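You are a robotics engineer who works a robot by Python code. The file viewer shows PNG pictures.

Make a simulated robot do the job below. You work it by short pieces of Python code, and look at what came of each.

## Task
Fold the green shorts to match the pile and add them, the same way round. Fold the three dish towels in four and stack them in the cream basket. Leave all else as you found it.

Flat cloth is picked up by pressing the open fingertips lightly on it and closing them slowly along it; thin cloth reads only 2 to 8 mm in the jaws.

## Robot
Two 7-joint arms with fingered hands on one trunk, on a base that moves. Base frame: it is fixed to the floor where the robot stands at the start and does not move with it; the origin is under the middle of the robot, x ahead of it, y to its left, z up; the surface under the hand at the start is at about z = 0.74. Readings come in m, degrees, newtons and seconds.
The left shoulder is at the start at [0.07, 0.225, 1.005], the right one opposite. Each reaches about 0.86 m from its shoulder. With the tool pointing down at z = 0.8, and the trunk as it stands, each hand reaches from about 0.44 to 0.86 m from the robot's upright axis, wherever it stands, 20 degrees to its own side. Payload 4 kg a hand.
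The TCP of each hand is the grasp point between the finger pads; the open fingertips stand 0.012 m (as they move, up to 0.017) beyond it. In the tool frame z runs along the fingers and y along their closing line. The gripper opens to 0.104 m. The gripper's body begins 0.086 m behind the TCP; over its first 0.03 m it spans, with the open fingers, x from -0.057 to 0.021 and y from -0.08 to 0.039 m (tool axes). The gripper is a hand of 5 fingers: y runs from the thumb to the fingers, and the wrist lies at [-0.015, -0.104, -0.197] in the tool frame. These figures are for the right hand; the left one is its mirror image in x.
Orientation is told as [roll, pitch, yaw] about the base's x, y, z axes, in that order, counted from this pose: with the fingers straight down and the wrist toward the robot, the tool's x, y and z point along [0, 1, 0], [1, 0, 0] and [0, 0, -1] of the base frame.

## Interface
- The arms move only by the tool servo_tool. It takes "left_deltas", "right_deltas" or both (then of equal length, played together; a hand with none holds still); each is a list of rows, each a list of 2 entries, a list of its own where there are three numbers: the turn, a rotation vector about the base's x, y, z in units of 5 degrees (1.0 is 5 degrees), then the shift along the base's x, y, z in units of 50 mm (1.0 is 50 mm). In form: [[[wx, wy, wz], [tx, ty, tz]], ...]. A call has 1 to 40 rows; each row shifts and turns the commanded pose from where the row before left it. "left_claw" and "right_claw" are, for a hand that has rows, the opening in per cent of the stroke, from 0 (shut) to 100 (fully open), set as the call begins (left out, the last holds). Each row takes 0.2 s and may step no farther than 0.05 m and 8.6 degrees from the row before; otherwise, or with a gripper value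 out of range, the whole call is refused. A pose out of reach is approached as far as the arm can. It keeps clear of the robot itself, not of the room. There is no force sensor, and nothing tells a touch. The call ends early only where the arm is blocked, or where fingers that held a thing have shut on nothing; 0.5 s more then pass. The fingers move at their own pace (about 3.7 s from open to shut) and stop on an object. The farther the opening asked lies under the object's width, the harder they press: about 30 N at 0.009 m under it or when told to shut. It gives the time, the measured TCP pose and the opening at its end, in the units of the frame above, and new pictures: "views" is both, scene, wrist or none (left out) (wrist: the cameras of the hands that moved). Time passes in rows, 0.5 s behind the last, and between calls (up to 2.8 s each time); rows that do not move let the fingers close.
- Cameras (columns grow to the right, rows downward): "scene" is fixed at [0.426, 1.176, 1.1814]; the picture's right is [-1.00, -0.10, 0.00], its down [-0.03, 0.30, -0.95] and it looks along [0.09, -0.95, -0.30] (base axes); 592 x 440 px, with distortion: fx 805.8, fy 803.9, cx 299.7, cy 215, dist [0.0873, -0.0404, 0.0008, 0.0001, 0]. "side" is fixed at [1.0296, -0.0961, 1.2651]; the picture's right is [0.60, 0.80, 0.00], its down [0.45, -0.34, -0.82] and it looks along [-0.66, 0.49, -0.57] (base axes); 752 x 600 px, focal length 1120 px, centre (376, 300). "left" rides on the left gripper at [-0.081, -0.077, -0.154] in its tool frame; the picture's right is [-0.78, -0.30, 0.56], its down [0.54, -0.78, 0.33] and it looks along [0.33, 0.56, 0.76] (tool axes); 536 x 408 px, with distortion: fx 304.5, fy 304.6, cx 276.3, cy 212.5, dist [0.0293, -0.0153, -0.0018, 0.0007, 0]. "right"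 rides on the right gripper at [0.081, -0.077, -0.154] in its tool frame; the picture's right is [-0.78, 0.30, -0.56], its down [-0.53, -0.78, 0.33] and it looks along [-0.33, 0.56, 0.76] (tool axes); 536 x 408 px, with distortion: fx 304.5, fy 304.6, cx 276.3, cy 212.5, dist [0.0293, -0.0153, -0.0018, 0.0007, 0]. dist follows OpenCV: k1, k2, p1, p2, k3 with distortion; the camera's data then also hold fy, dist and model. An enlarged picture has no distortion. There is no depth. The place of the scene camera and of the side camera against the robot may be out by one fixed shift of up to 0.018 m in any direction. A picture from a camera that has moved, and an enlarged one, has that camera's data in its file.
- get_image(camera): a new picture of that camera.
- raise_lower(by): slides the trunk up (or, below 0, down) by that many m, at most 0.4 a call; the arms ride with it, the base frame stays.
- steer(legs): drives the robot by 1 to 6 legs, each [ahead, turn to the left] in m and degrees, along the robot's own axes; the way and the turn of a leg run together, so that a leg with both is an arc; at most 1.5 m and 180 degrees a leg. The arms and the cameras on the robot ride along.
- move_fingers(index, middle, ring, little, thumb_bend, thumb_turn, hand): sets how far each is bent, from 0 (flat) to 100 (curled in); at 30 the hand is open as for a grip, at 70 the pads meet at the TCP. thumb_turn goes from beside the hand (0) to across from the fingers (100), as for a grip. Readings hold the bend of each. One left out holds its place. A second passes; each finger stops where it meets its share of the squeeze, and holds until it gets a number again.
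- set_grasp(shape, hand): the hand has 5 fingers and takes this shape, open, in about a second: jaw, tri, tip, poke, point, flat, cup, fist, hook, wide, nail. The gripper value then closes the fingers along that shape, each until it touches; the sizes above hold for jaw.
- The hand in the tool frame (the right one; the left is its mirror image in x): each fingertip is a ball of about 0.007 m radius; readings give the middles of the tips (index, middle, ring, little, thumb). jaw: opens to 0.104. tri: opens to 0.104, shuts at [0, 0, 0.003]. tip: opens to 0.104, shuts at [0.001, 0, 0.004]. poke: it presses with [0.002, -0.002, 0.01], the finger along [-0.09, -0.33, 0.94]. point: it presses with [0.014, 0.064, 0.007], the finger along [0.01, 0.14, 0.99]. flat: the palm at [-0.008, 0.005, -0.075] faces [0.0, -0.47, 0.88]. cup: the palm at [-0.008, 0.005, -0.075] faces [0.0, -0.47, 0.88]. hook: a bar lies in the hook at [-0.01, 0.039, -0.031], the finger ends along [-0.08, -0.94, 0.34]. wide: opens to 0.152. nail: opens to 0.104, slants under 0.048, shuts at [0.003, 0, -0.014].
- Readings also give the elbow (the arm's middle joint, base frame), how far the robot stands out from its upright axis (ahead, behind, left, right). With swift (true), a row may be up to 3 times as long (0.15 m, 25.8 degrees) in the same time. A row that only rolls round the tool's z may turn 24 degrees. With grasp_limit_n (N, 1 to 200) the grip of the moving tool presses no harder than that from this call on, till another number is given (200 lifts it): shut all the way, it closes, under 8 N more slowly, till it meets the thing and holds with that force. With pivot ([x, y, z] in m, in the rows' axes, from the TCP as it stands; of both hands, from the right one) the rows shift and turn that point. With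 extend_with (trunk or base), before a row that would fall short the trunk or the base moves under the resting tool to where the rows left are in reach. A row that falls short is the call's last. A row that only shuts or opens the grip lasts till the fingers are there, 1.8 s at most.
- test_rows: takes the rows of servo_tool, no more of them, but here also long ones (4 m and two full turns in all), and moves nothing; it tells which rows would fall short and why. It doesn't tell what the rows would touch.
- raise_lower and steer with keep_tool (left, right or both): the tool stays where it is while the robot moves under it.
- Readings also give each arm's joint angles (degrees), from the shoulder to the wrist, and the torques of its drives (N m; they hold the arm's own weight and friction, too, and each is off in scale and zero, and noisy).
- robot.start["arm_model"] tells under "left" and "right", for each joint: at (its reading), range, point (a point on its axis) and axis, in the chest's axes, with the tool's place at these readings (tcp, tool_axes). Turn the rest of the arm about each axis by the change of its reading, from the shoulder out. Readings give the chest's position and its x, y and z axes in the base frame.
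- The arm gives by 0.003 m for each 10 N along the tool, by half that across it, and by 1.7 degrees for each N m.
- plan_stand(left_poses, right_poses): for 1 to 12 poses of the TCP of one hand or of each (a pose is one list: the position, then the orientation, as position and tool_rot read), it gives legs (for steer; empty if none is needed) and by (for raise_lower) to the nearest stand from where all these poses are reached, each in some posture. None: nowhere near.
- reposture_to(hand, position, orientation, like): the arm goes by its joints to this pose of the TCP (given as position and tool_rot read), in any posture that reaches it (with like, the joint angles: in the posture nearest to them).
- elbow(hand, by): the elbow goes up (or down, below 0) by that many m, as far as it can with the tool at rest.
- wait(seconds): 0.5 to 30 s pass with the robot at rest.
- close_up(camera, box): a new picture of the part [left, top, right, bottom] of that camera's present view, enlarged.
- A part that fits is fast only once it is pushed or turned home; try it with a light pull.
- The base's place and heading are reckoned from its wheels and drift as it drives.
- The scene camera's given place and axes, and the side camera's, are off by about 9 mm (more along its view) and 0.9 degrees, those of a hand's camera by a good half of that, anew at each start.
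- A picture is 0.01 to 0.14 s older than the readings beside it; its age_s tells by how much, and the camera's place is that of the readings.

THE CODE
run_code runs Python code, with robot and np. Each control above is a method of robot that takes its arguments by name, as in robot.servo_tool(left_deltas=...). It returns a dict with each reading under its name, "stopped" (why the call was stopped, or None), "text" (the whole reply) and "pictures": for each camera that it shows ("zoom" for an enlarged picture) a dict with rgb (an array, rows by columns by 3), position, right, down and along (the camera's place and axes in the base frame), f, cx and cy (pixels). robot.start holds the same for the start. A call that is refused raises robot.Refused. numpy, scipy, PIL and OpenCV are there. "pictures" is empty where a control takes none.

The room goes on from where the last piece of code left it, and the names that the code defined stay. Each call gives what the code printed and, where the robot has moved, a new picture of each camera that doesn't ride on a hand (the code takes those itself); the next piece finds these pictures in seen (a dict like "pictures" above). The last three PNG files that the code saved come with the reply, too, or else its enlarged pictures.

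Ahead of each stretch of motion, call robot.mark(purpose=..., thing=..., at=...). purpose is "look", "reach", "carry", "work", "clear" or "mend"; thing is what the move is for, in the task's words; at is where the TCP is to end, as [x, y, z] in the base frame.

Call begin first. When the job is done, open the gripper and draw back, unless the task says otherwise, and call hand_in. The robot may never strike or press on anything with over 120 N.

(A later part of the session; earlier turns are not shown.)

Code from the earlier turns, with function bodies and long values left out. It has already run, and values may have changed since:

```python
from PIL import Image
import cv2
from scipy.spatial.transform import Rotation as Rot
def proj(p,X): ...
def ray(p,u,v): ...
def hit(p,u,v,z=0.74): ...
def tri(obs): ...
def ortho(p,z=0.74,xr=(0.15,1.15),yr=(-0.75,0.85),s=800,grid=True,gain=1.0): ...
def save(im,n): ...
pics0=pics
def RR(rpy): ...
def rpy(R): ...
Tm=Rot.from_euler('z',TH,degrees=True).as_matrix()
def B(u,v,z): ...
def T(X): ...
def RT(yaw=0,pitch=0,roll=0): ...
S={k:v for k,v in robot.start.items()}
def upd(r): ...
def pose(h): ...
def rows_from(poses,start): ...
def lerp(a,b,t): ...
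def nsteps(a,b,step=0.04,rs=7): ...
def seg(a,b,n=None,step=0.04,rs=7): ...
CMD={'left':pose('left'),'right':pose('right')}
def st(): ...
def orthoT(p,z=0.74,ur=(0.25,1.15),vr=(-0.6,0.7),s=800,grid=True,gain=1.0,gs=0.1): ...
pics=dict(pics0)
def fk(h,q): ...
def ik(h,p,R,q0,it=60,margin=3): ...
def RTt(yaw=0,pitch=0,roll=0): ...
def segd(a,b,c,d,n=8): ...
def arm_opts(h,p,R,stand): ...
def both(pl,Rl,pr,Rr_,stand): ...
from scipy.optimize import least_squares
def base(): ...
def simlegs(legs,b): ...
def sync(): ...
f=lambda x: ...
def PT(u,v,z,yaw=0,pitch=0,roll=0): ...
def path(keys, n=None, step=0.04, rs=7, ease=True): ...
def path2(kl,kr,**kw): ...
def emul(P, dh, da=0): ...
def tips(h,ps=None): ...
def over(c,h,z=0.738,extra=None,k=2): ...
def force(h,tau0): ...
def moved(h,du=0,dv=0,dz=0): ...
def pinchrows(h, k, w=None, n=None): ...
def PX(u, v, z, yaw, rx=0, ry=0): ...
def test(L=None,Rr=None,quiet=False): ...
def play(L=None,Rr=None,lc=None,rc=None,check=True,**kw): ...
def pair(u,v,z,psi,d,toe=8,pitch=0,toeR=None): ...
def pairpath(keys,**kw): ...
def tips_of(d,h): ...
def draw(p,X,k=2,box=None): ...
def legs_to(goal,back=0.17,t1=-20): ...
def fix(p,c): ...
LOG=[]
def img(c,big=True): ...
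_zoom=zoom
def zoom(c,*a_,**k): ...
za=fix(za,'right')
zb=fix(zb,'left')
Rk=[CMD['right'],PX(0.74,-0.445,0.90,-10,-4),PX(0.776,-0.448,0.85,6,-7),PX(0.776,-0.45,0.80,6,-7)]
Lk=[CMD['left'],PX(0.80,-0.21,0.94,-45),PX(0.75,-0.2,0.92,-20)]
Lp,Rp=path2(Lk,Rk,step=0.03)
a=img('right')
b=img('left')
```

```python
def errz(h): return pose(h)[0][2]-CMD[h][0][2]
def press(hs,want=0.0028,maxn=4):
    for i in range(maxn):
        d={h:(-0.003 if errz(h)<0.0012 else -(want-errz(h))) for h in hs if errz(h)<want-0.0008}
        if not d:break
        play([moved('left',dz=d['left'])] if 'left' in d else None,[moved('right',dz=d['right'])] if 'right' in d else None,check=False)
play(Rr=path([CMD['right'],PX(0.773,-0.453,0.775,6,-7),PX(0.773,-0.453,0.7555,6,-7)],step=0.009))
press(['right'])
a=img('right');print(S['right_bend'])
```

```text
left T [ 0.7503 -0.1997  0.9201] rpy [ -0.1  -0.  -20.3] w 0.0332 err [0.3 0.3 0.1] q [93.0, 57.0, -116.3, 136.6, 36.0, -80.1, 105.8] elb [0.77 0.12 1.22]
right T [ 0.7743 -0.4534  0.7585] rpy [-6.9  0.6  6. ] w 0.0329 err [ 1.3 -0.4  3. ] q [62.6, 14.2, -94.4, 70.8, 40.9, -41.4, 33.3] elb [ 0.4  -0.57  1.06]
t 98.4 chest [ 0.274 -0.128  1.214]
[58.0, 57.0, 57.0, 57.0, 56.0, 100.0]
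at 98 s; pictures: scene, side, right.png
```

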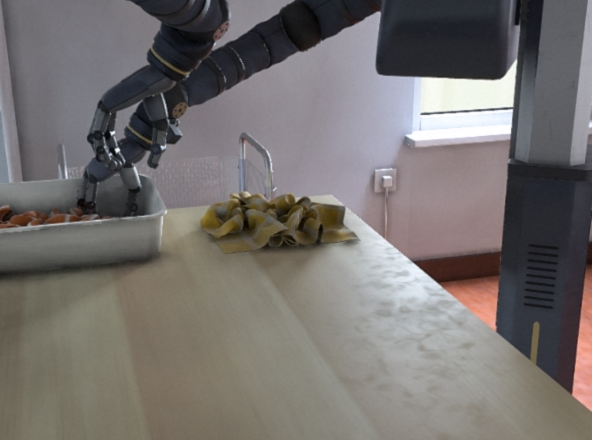

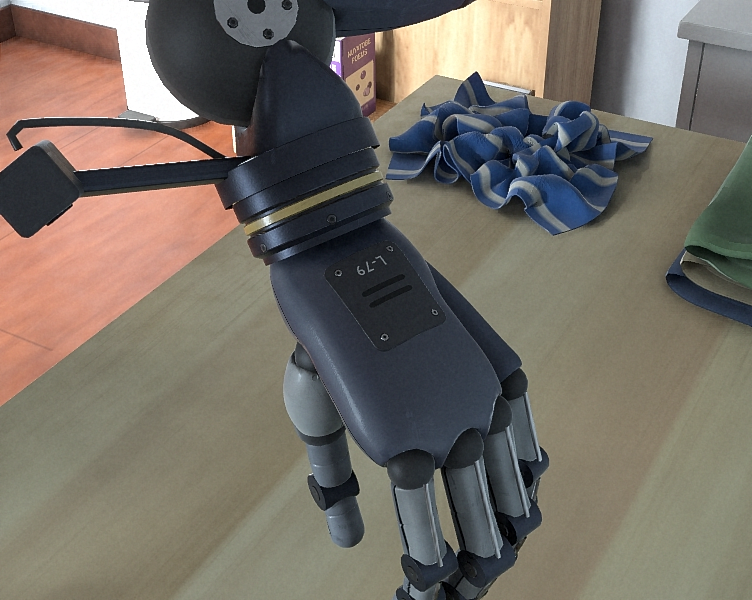

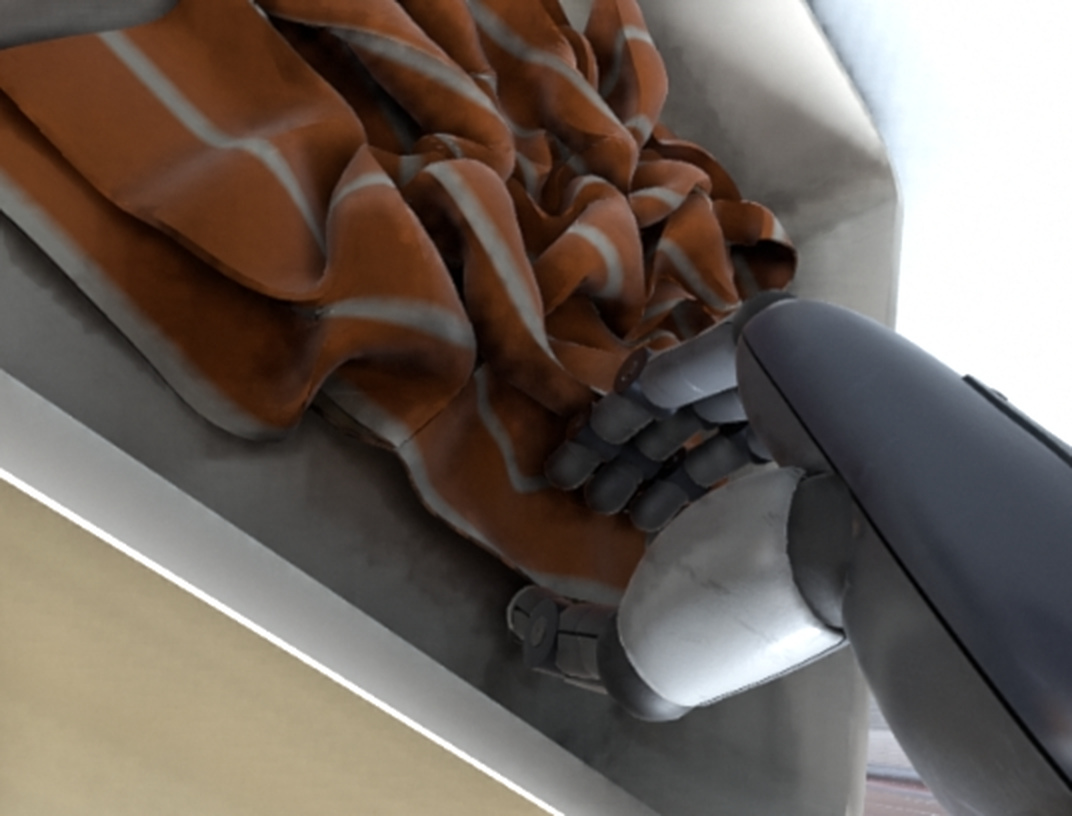

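```python
play(Rr=[CMD['right']]*9,rc=0,grasp_limit_n=15)
a=img('right');save(cv2.resize(a['rgb'],None,fx=2,fy=2),'z1');print(S['right_bend'],S['right_fingertips'])
robot.mark(purpose='work',thing='orange dish towel',at=[float(x) for x in B(0.765,-0.48,0.85)])
play(Rr=path([CMD['right'],PX(0.772,-0.452,0.80,8,-7),PX(0.762,-0.475,0.85,14,-3)],step=0.02))
a=img('right');b=img('left')
```

```text
left T [ 0.7504 -0.1997  0.9199] rpy [ -0.1  -0.  -20.3] w 0.0332 err [ 0.4  0.3 -0.1] q [93.0, 57.0, -116.3, 136.6, 36.0, -80.1, 105.8] elb [0.77 0.12 1.22]
right T [ 0.7747 -0.4534  0.7589] rpy [-7.   0.7  6. ] w 0.0 err [ 1.7 -0.4  3.4] q [62.7, 14.1, -94.4, 70.8, 41.1, -41.6, 33.3] elb [ 0.4  -0.57  1.06]
t 101.7 chest [ 0.274 -0.128  1.213]
[68.0, 72.0, 72.0, 72.0, 70.0, 100.0] [[0.0035, 0.0038, 0.005], [-0.0112, 0.0012, 0.0038], [-0.0271, 0.0, 0.0002], [-0.0428, 0.0021, -0.0129], [-0.0022, -0.0062, 0.0042]]
left T [ 0.7507 -0.1999  0.9197] rpy [ -0.1  -0.  -20.3] w 0.0332 err [ 0.7  0.1 -0.3] q [92.9, 57.0, -116.3, 136.6, 35.9, -80.0, 105.8] elb [0.77 0.12 1.22]
right T [ 0.7623 -0.4751  0.8494] rpy [-2.8  0.8 13.7] w 0.0 err [ 0.3 -0.1 -0.6] q [71.8, 22.9, -92.0, 80.7, 62.1, -43.8, 16.2] elb [ 0.38 -0.61  1.12]
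t 104.0 chest [ 0.275 -0.128  1.214]
at 104 s; pictures: scene, side, z1.png, right.png, left.png
```

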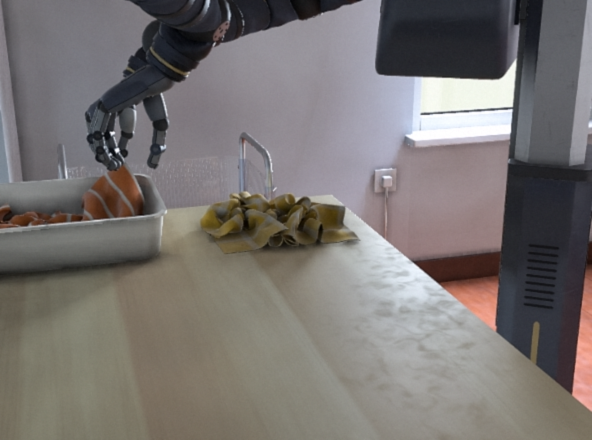

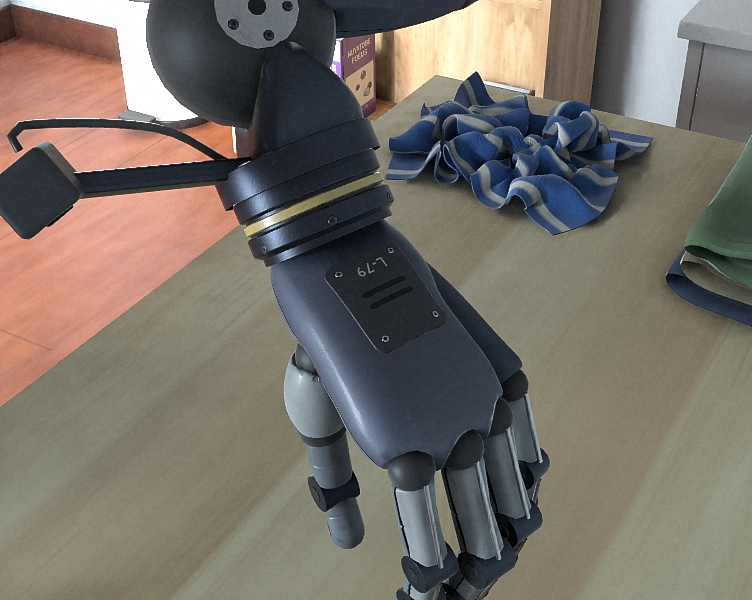

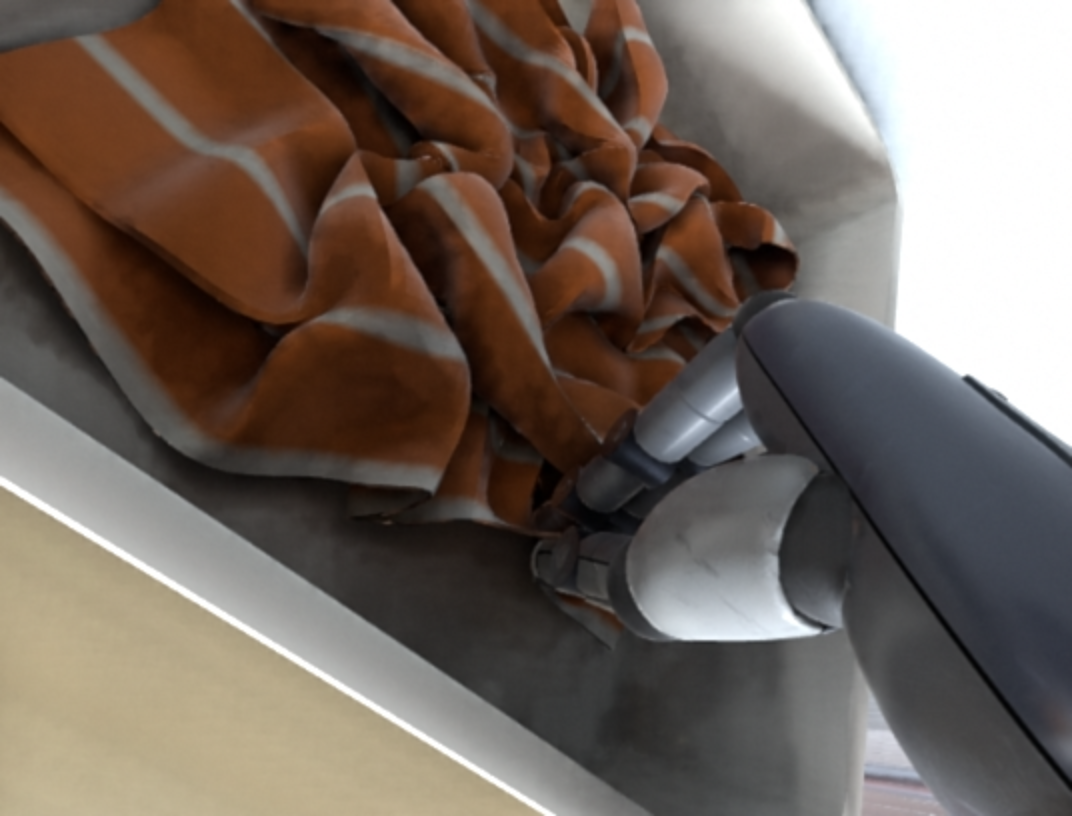

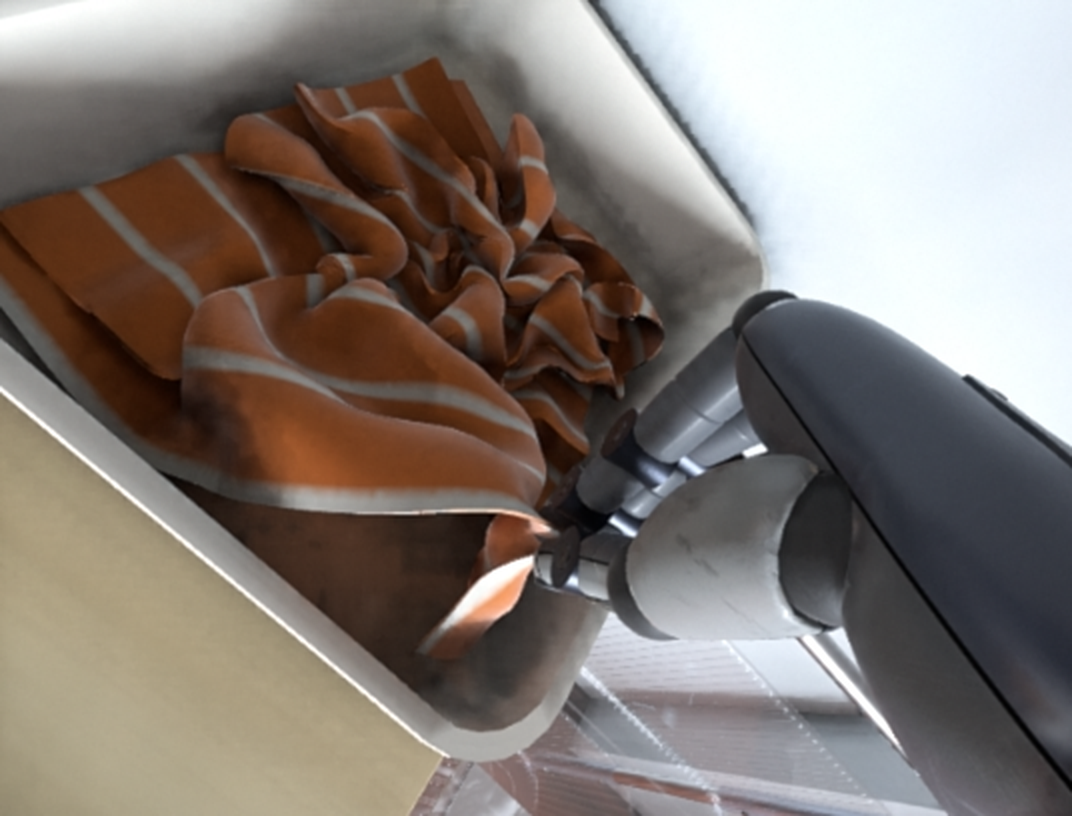

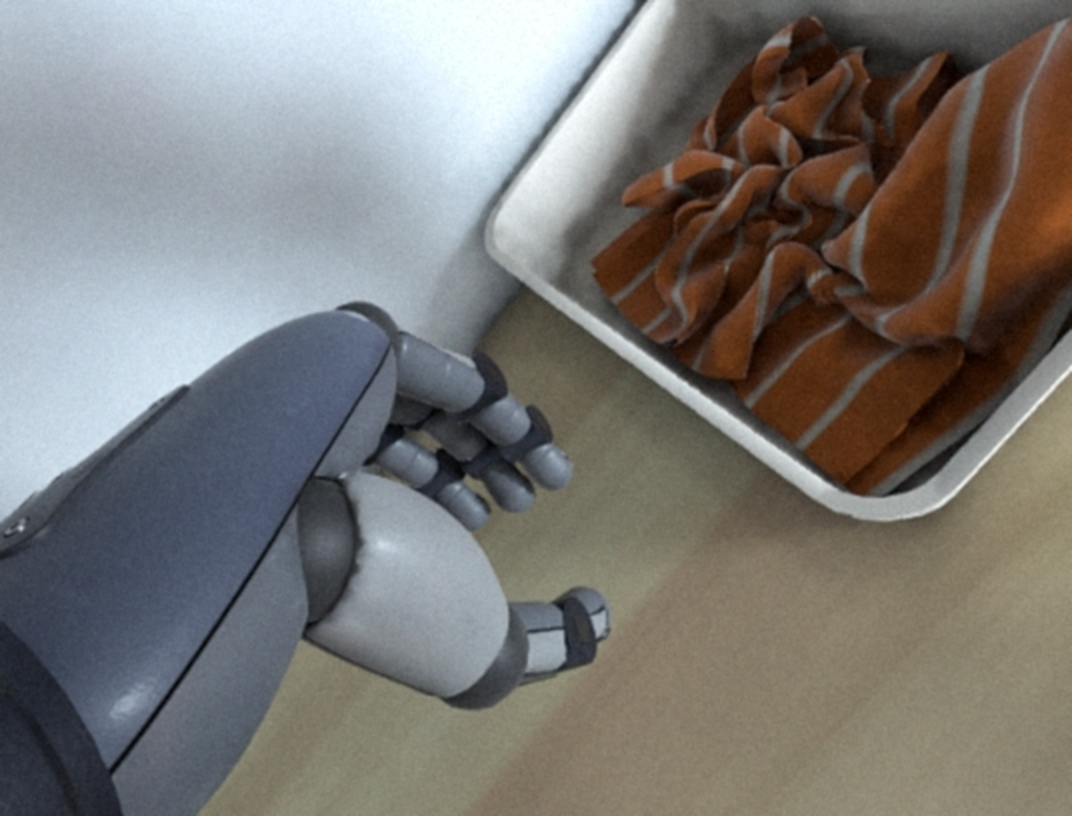

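```python
play(Rr=path([CMD['right'],PX(0.785,-0.515,0.855,14,0),PX(0.805,-0.555,0.855,14,0)],step=0.015))
a=img('right');b=img('left')
save(np.hstack([orthoT(q,0.749,(0.68,0.92),(-0.56,-0.22),2000,gain=1.4) for q in (a,b)]),'o2')
```

```text
left T [ 0.7509 -0.1999  0.9197] rpy [ -0.1  -0.  -20.3] w 0.0332 err [ 0.9  0.1 -0.3] q [92.9, 57.0, -116.3, 136.6, 35.9, -80.0, 105.9] elb [0.77 0.12 1.22]
right T [ 0.8055 -0.5549  0.8556] rpy [-0.3 -0.2 13.8] w 0.0 err [0.5 0.1 0.6] q [72.1, 18.3, -86.6, 57.0, 84.9, -42.3, -13.7] elb [ 0.4  -0.6   1.12]
t 106.0 chest [ 0.275 -0.128  1.214]
at 106 s; pictures: scene, side, right.png, left.png, o2.png
```

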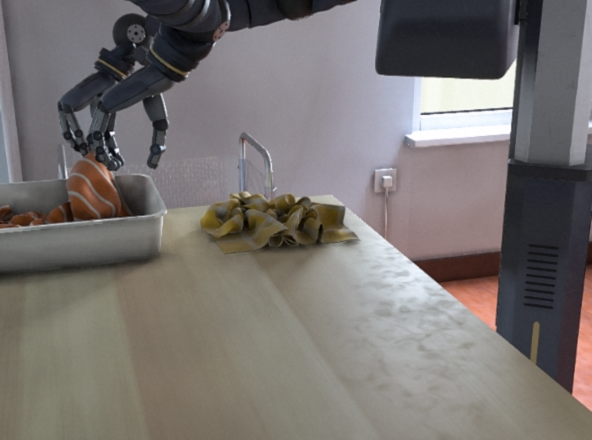

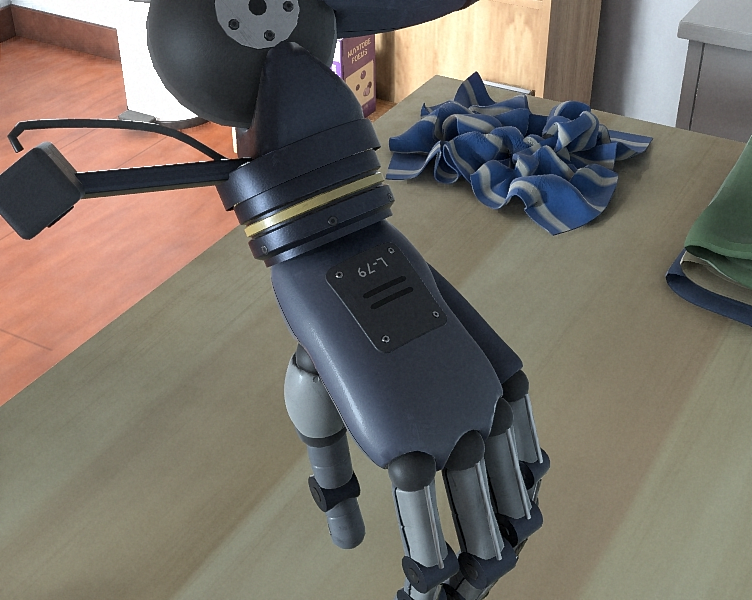

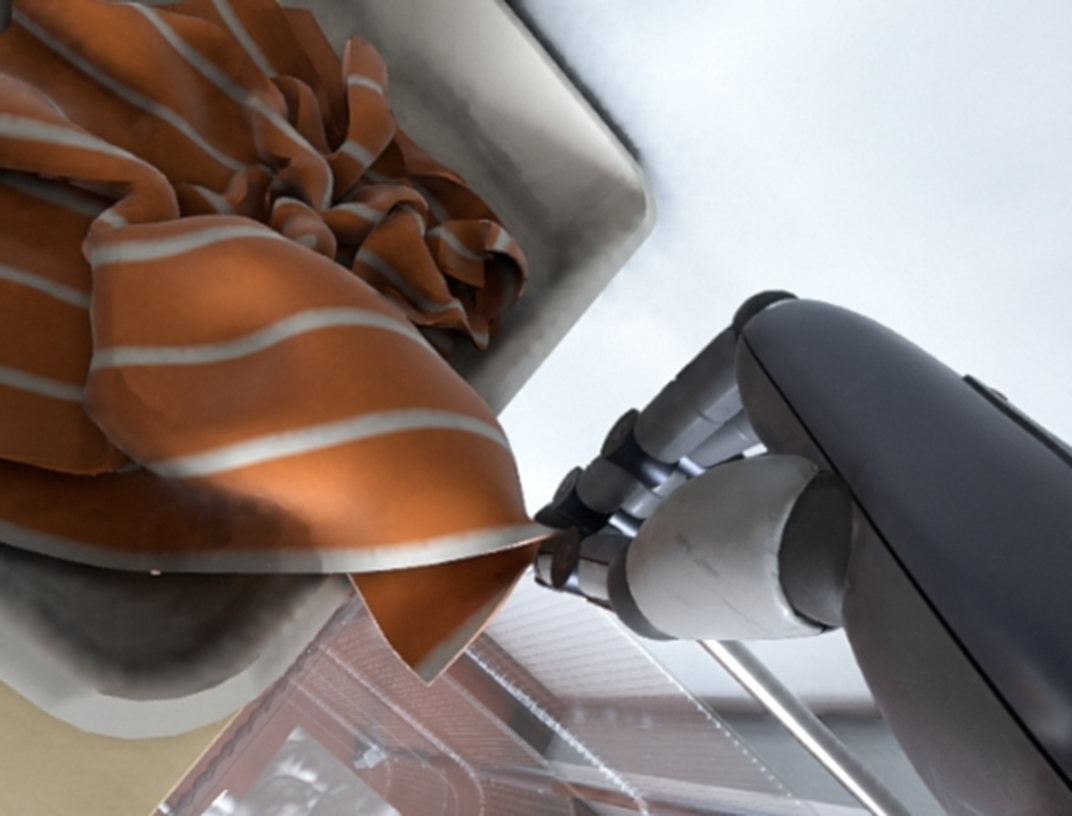

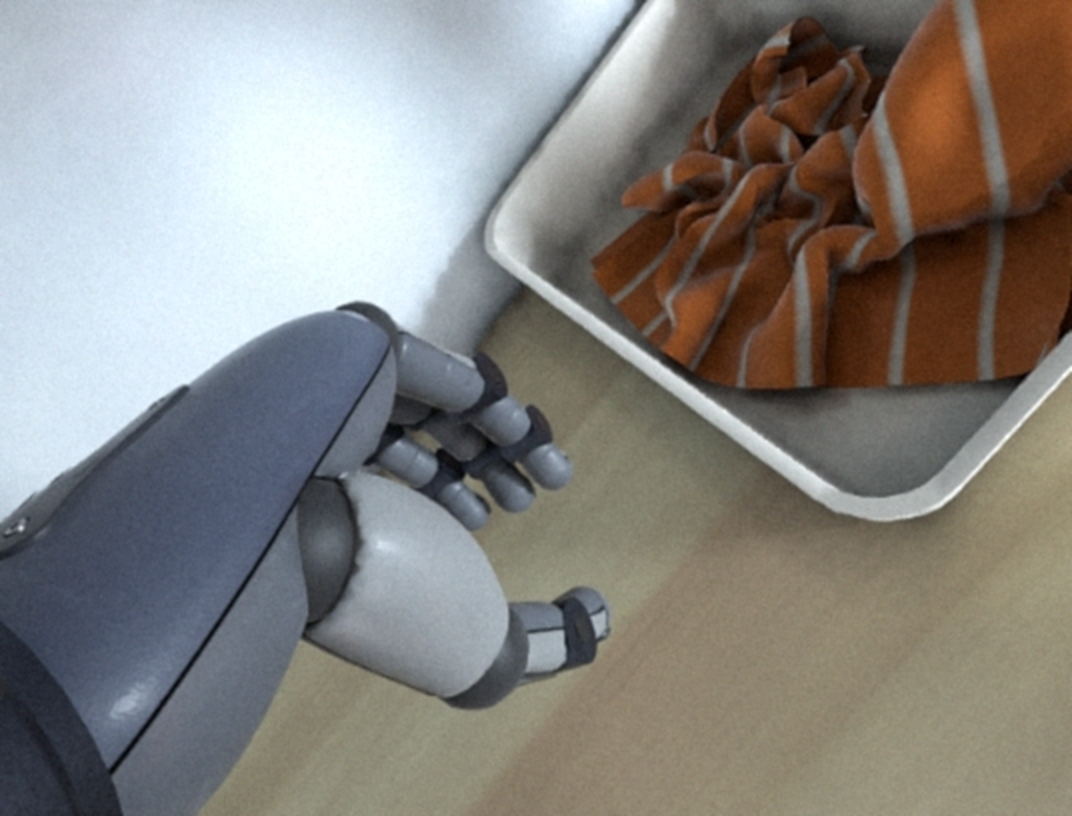

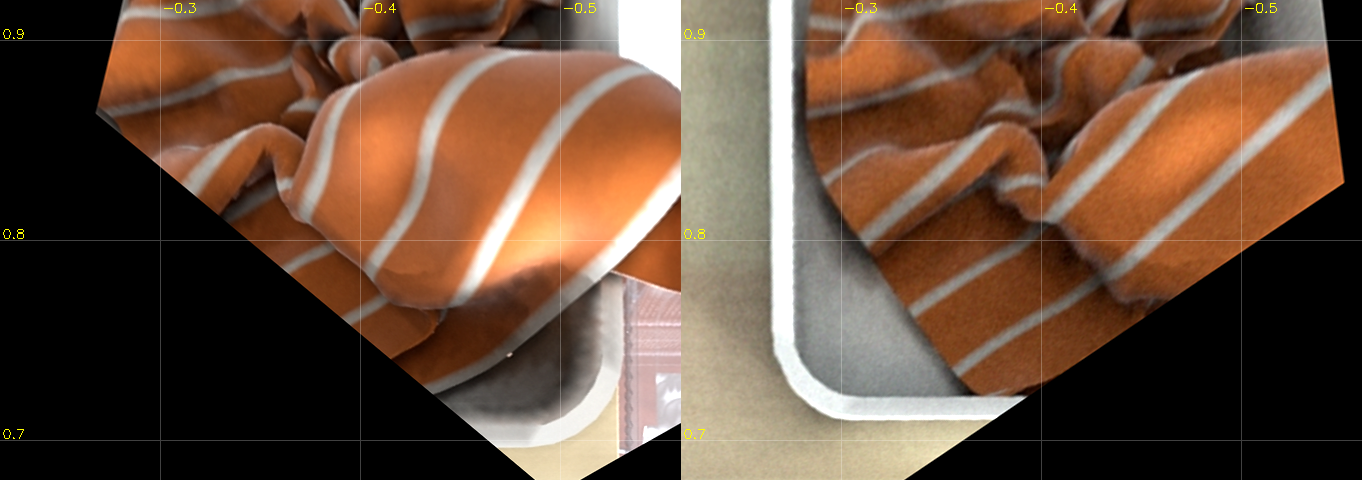

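```python
def RB(a_,l,z,yaw=0,rx=0,ry=0,b0=None):
    u,v,h=b0 or base();c,s=np.cos(np.radians(h)),np.sin(np.radians(h))
    R=Tm@Rot.from_euler('z',h,degrees=True).as_matrix()@Rot.from_euler('xy',[rx,ry],degrees=True).as_matrix()@RTt(yaw)
    return (B(u+a_*c-l*s,v+a_*s+l*c,z),R)
Rk=[CMD['right'],PX(0.785,-0.49,0.97,5,0,-8),RB(0.585,0.0,1.12,15,0,-22),RB(0.58,-0.02,1.29,5,0,-38)]
Lk=[CMD['left'],RB(0.48,0.30,0.95,-15),RB(0.52,0.33,0.97,-50)]
Lp=path(Lk,n=10);Rp=path(Rk,step=0.03)
robot.mark(purpose='carry',thing='orange dish towel',at=[float(x) for x in B(0.69,-0.04,1.25)])
play(Lp,Rp)
a=img('right');b=img('left')
```

```text
left T [ 0.8911 -0.16    0.9696] rpy [  0.2  -0.1 -85.3] w 0.0332 err [ 1.   0.  -0.4] q [103.7, 72.3, -115.1, 99.6, 112.3, -44.7, -34.3] elb [0.73 0.2  1.23]
right T [ 0.7376 -0.4807  1.2907] rpy [ -4.  -37.8 -28.9] w 0.0 err [ 0.2 -0.1  0.7] q [104.7, 24.4, -74.3, 111.0, 35.9, -92.3, 72.0] elb [ 0.38 -0.62  1.3 ]
t 110.6 chest [ 0.275 -0.128  1.214]
at 111 s; pictures: scene, side, right.png, left.png
```

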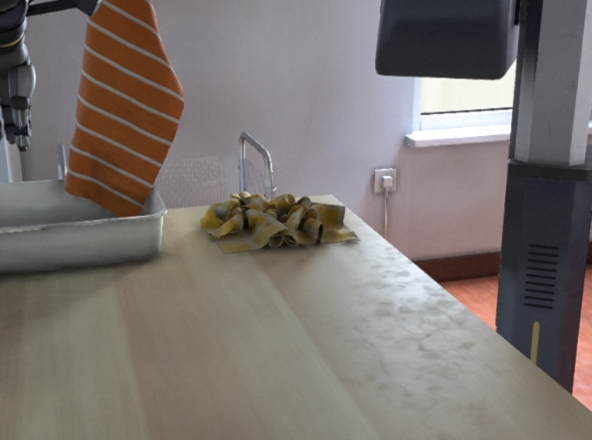

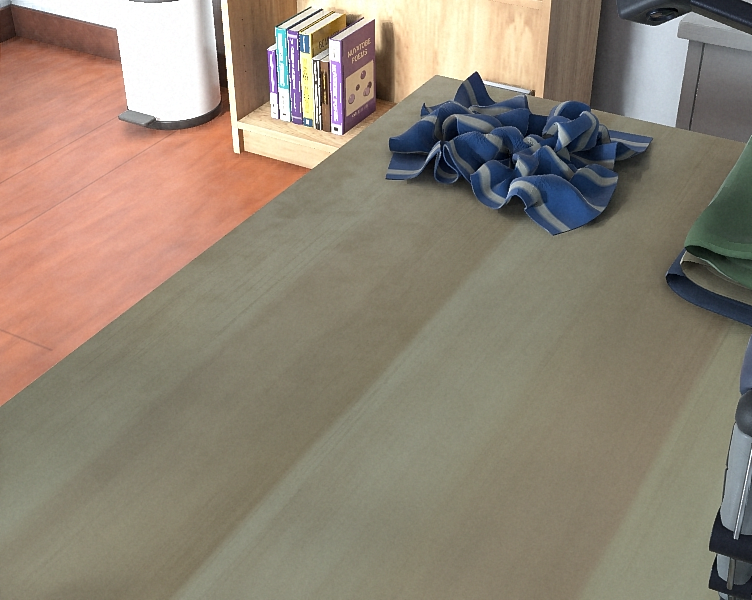

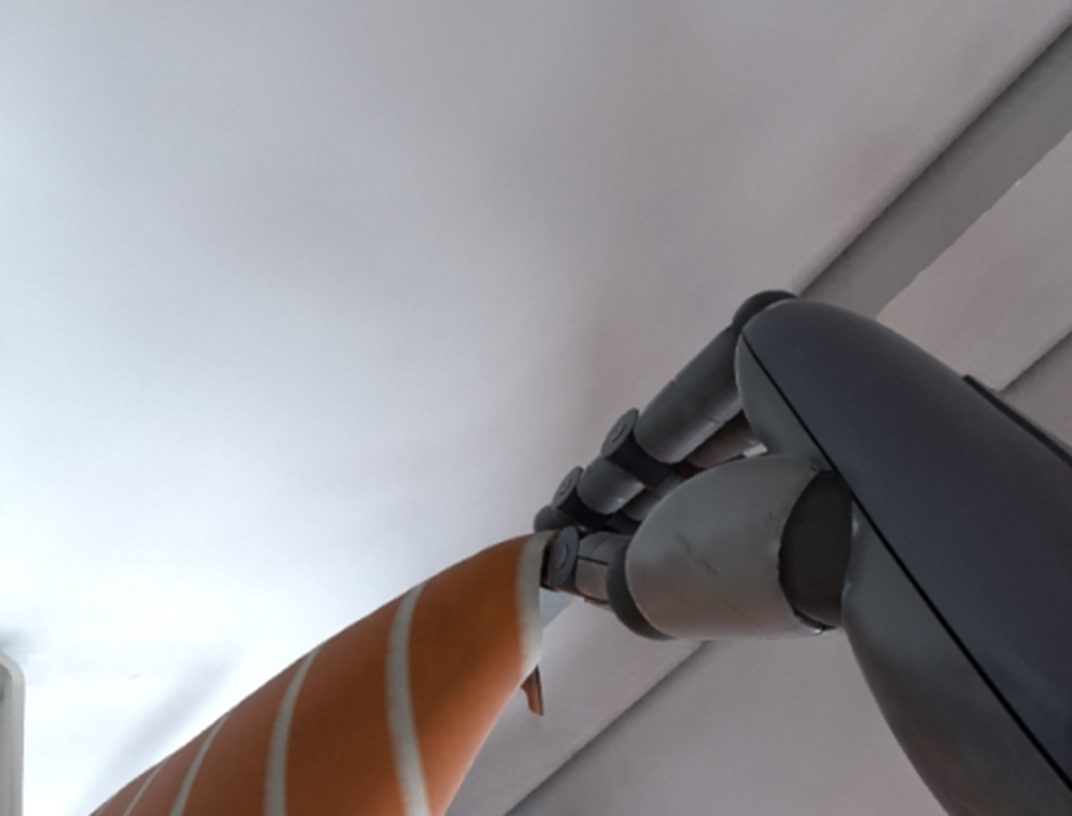

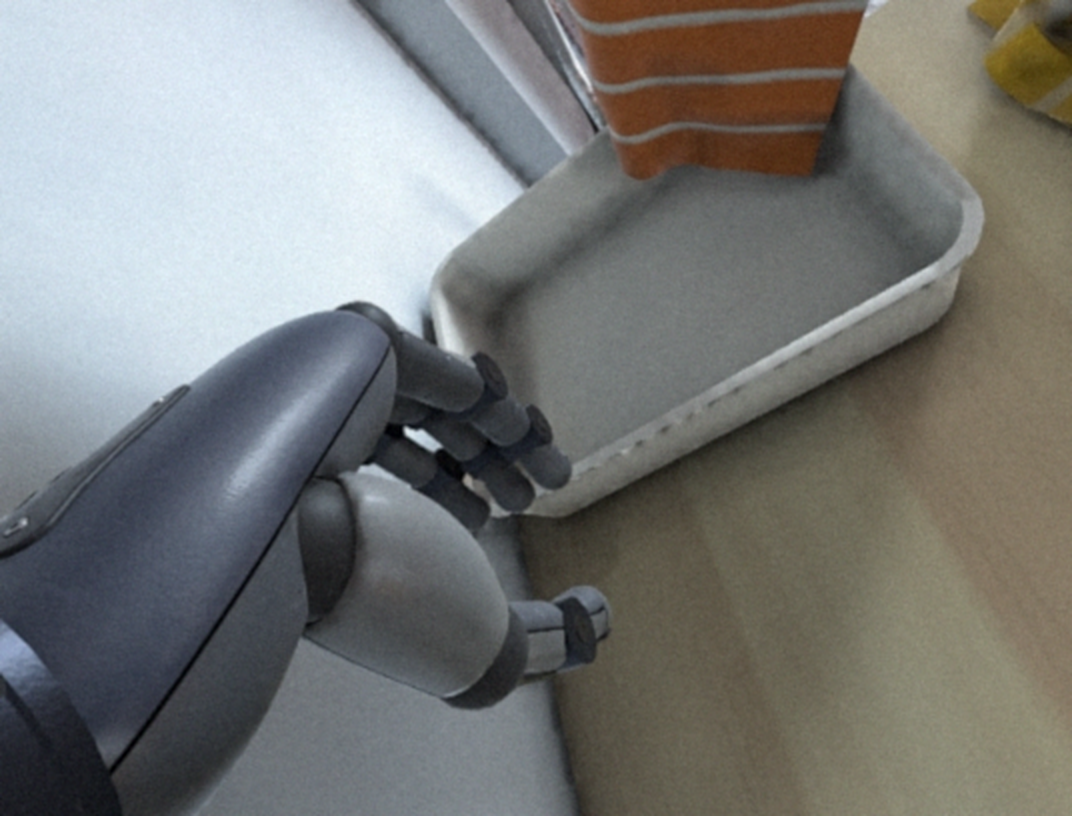

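```python
play(Rr=path([CMD['right'],RB(0.58,0.0,1.335,5,0,-38)],step=0.02))
b0=base()
f=lambda x:simlegs([[x[0],x[1]],[0,0-b0[2]-x[1]]],b0)[:2]-[0.11,0.0]
x=least_squares(f,[-0.2,0]).x;legs=[[float(x[0]),float(x[1])],[0,float(-b0[2]-x[1])]];print(legs)
r=upd(robot.steer(legs=legs));print(r['stopped']);sync();st();print(base())
upd(robot.wait(seconds=1.0))
a=img('right');b=img('left')
```

```text
left T [ 0.8913 -0.1598  0.9695] rpy [  0.2  -0.1 -85.3] w 0.0332 err [ 1.1  0.2 -0.5] q [103.8, 72.3, -115.1, 99.6, 112.3, -44.7, -34.3] elb [0.73 0.2  1.23]
right T [ 0.7499 -0.4638  1.3349] rpy [ -4.1 -37.7 -28.8] w 0.0 err [ 0.9  0.5 -0.1] q [108.7, 19.3, -71.4, 103.9, 39.1, -93.5, 68.4] elb [ 0.39 -0.6   1.32]
t 114.3 chest [ 0.275 -0.128  1.214]
[[-0.2101235150263578, -6.035106408210356], [0, 41.235106408210356]]
None
left T [0.6392 0.3274 0.9693] rpy [ -0.1   0.  -50.7] w 0.0332 err [0. 0. 0.] q [103.5, 72.1, -114.9, 99.4, 112.6, -44.9, -34.4] elb [0.3  0.54 1.23]
right T [ 0.6952 -0.003   1.3343] rpy [ -4.1 -37.8   5.7] w 0.0 err [0. 0. 0.] q [108.5, 19.4, -71.4, 104.0, 38.9, -93.5, 68.5] elb [ 0.48 -0.32  1.32]
t 118.3 chest [0.113 0.004 1.214]
(np.float64(0.11052602143038871), np.float64(0.0023850758414051803), -0.3999999999999986)
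at 120 s; pictures: scene, side, right.png, left.png
```

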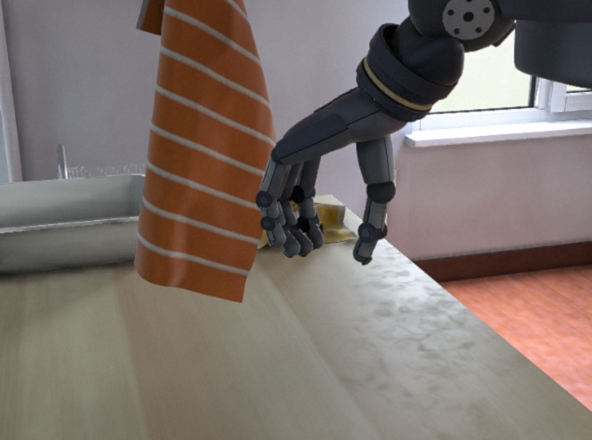

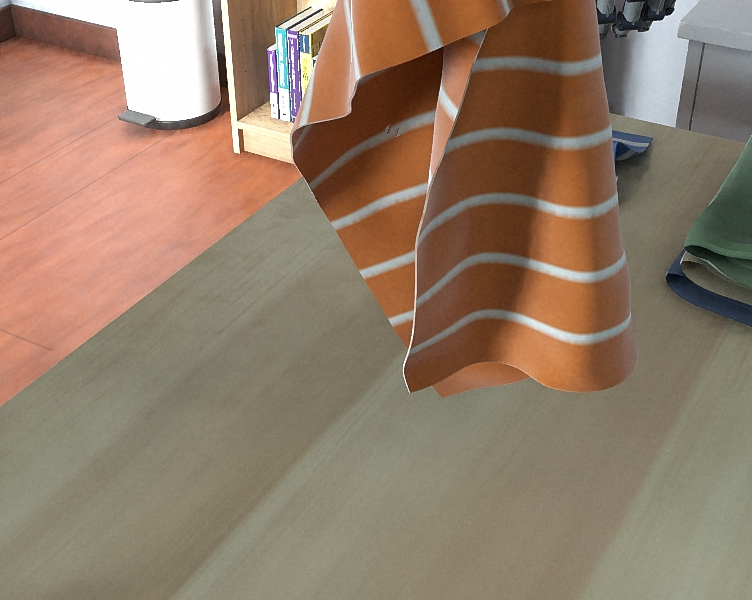

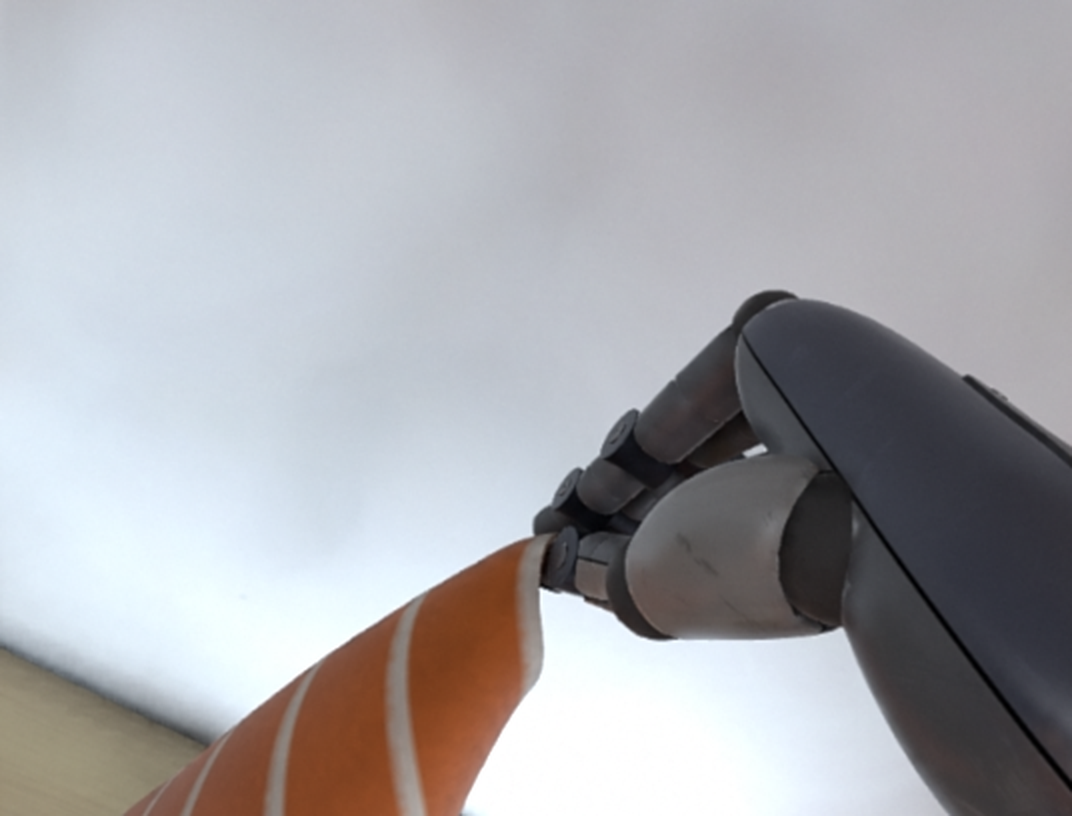

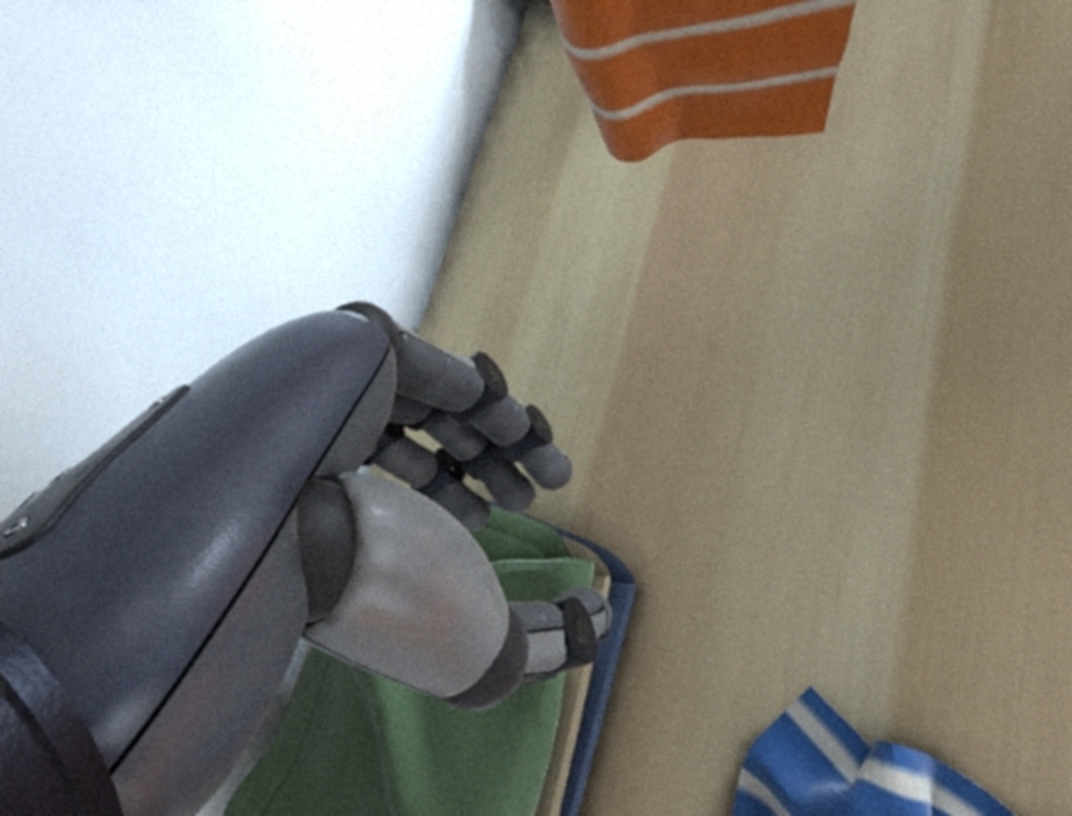

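```python
X,e=tri([(pics0['side'],441,398),(b,412,65.5)]);print('C',T(X).round(3),e)
X,e=tri([(pics0['scene'],242,302),(b,412,65.5)]);print('C',T(X).round(3),e)
play(Rr=path([CMD['right'],moved('right',dz=-0.085)],step=0.02))
a=img('right');b=img('left');c=img('side');d=img('scene')
```

```text
C [0.652 0.032 0.789] [0.0071, 0.0071]
C [0.647 0.02  0.776] [0.0031, 0.0031]
left T [0.6392 0.3272 0.9693] rpy [ -0.1   0.  -50.7] w 0.0332 err [ 0.  -0.2  0. ] q [103.4, 72.1, -114.9, 99.3, 112.6, -44.8, -34.5] elb [0.3  0.53 1.23]
right T [ 0.6955 -0.0031  1.2506] rpy [ -4.  -37.8   5.7] w 0.0 err [ 0.3 -0.1  1.3] q [100.5, 21.5, -77.2, 112.2, 30.4, -93.4, 75.8] elb [ 0.49 -0.33  1.28]
t 125.2 chest [0.113 0.004 1.214]
at 126 s; pictures: scene, side, left.png, side.png, scene.png
```

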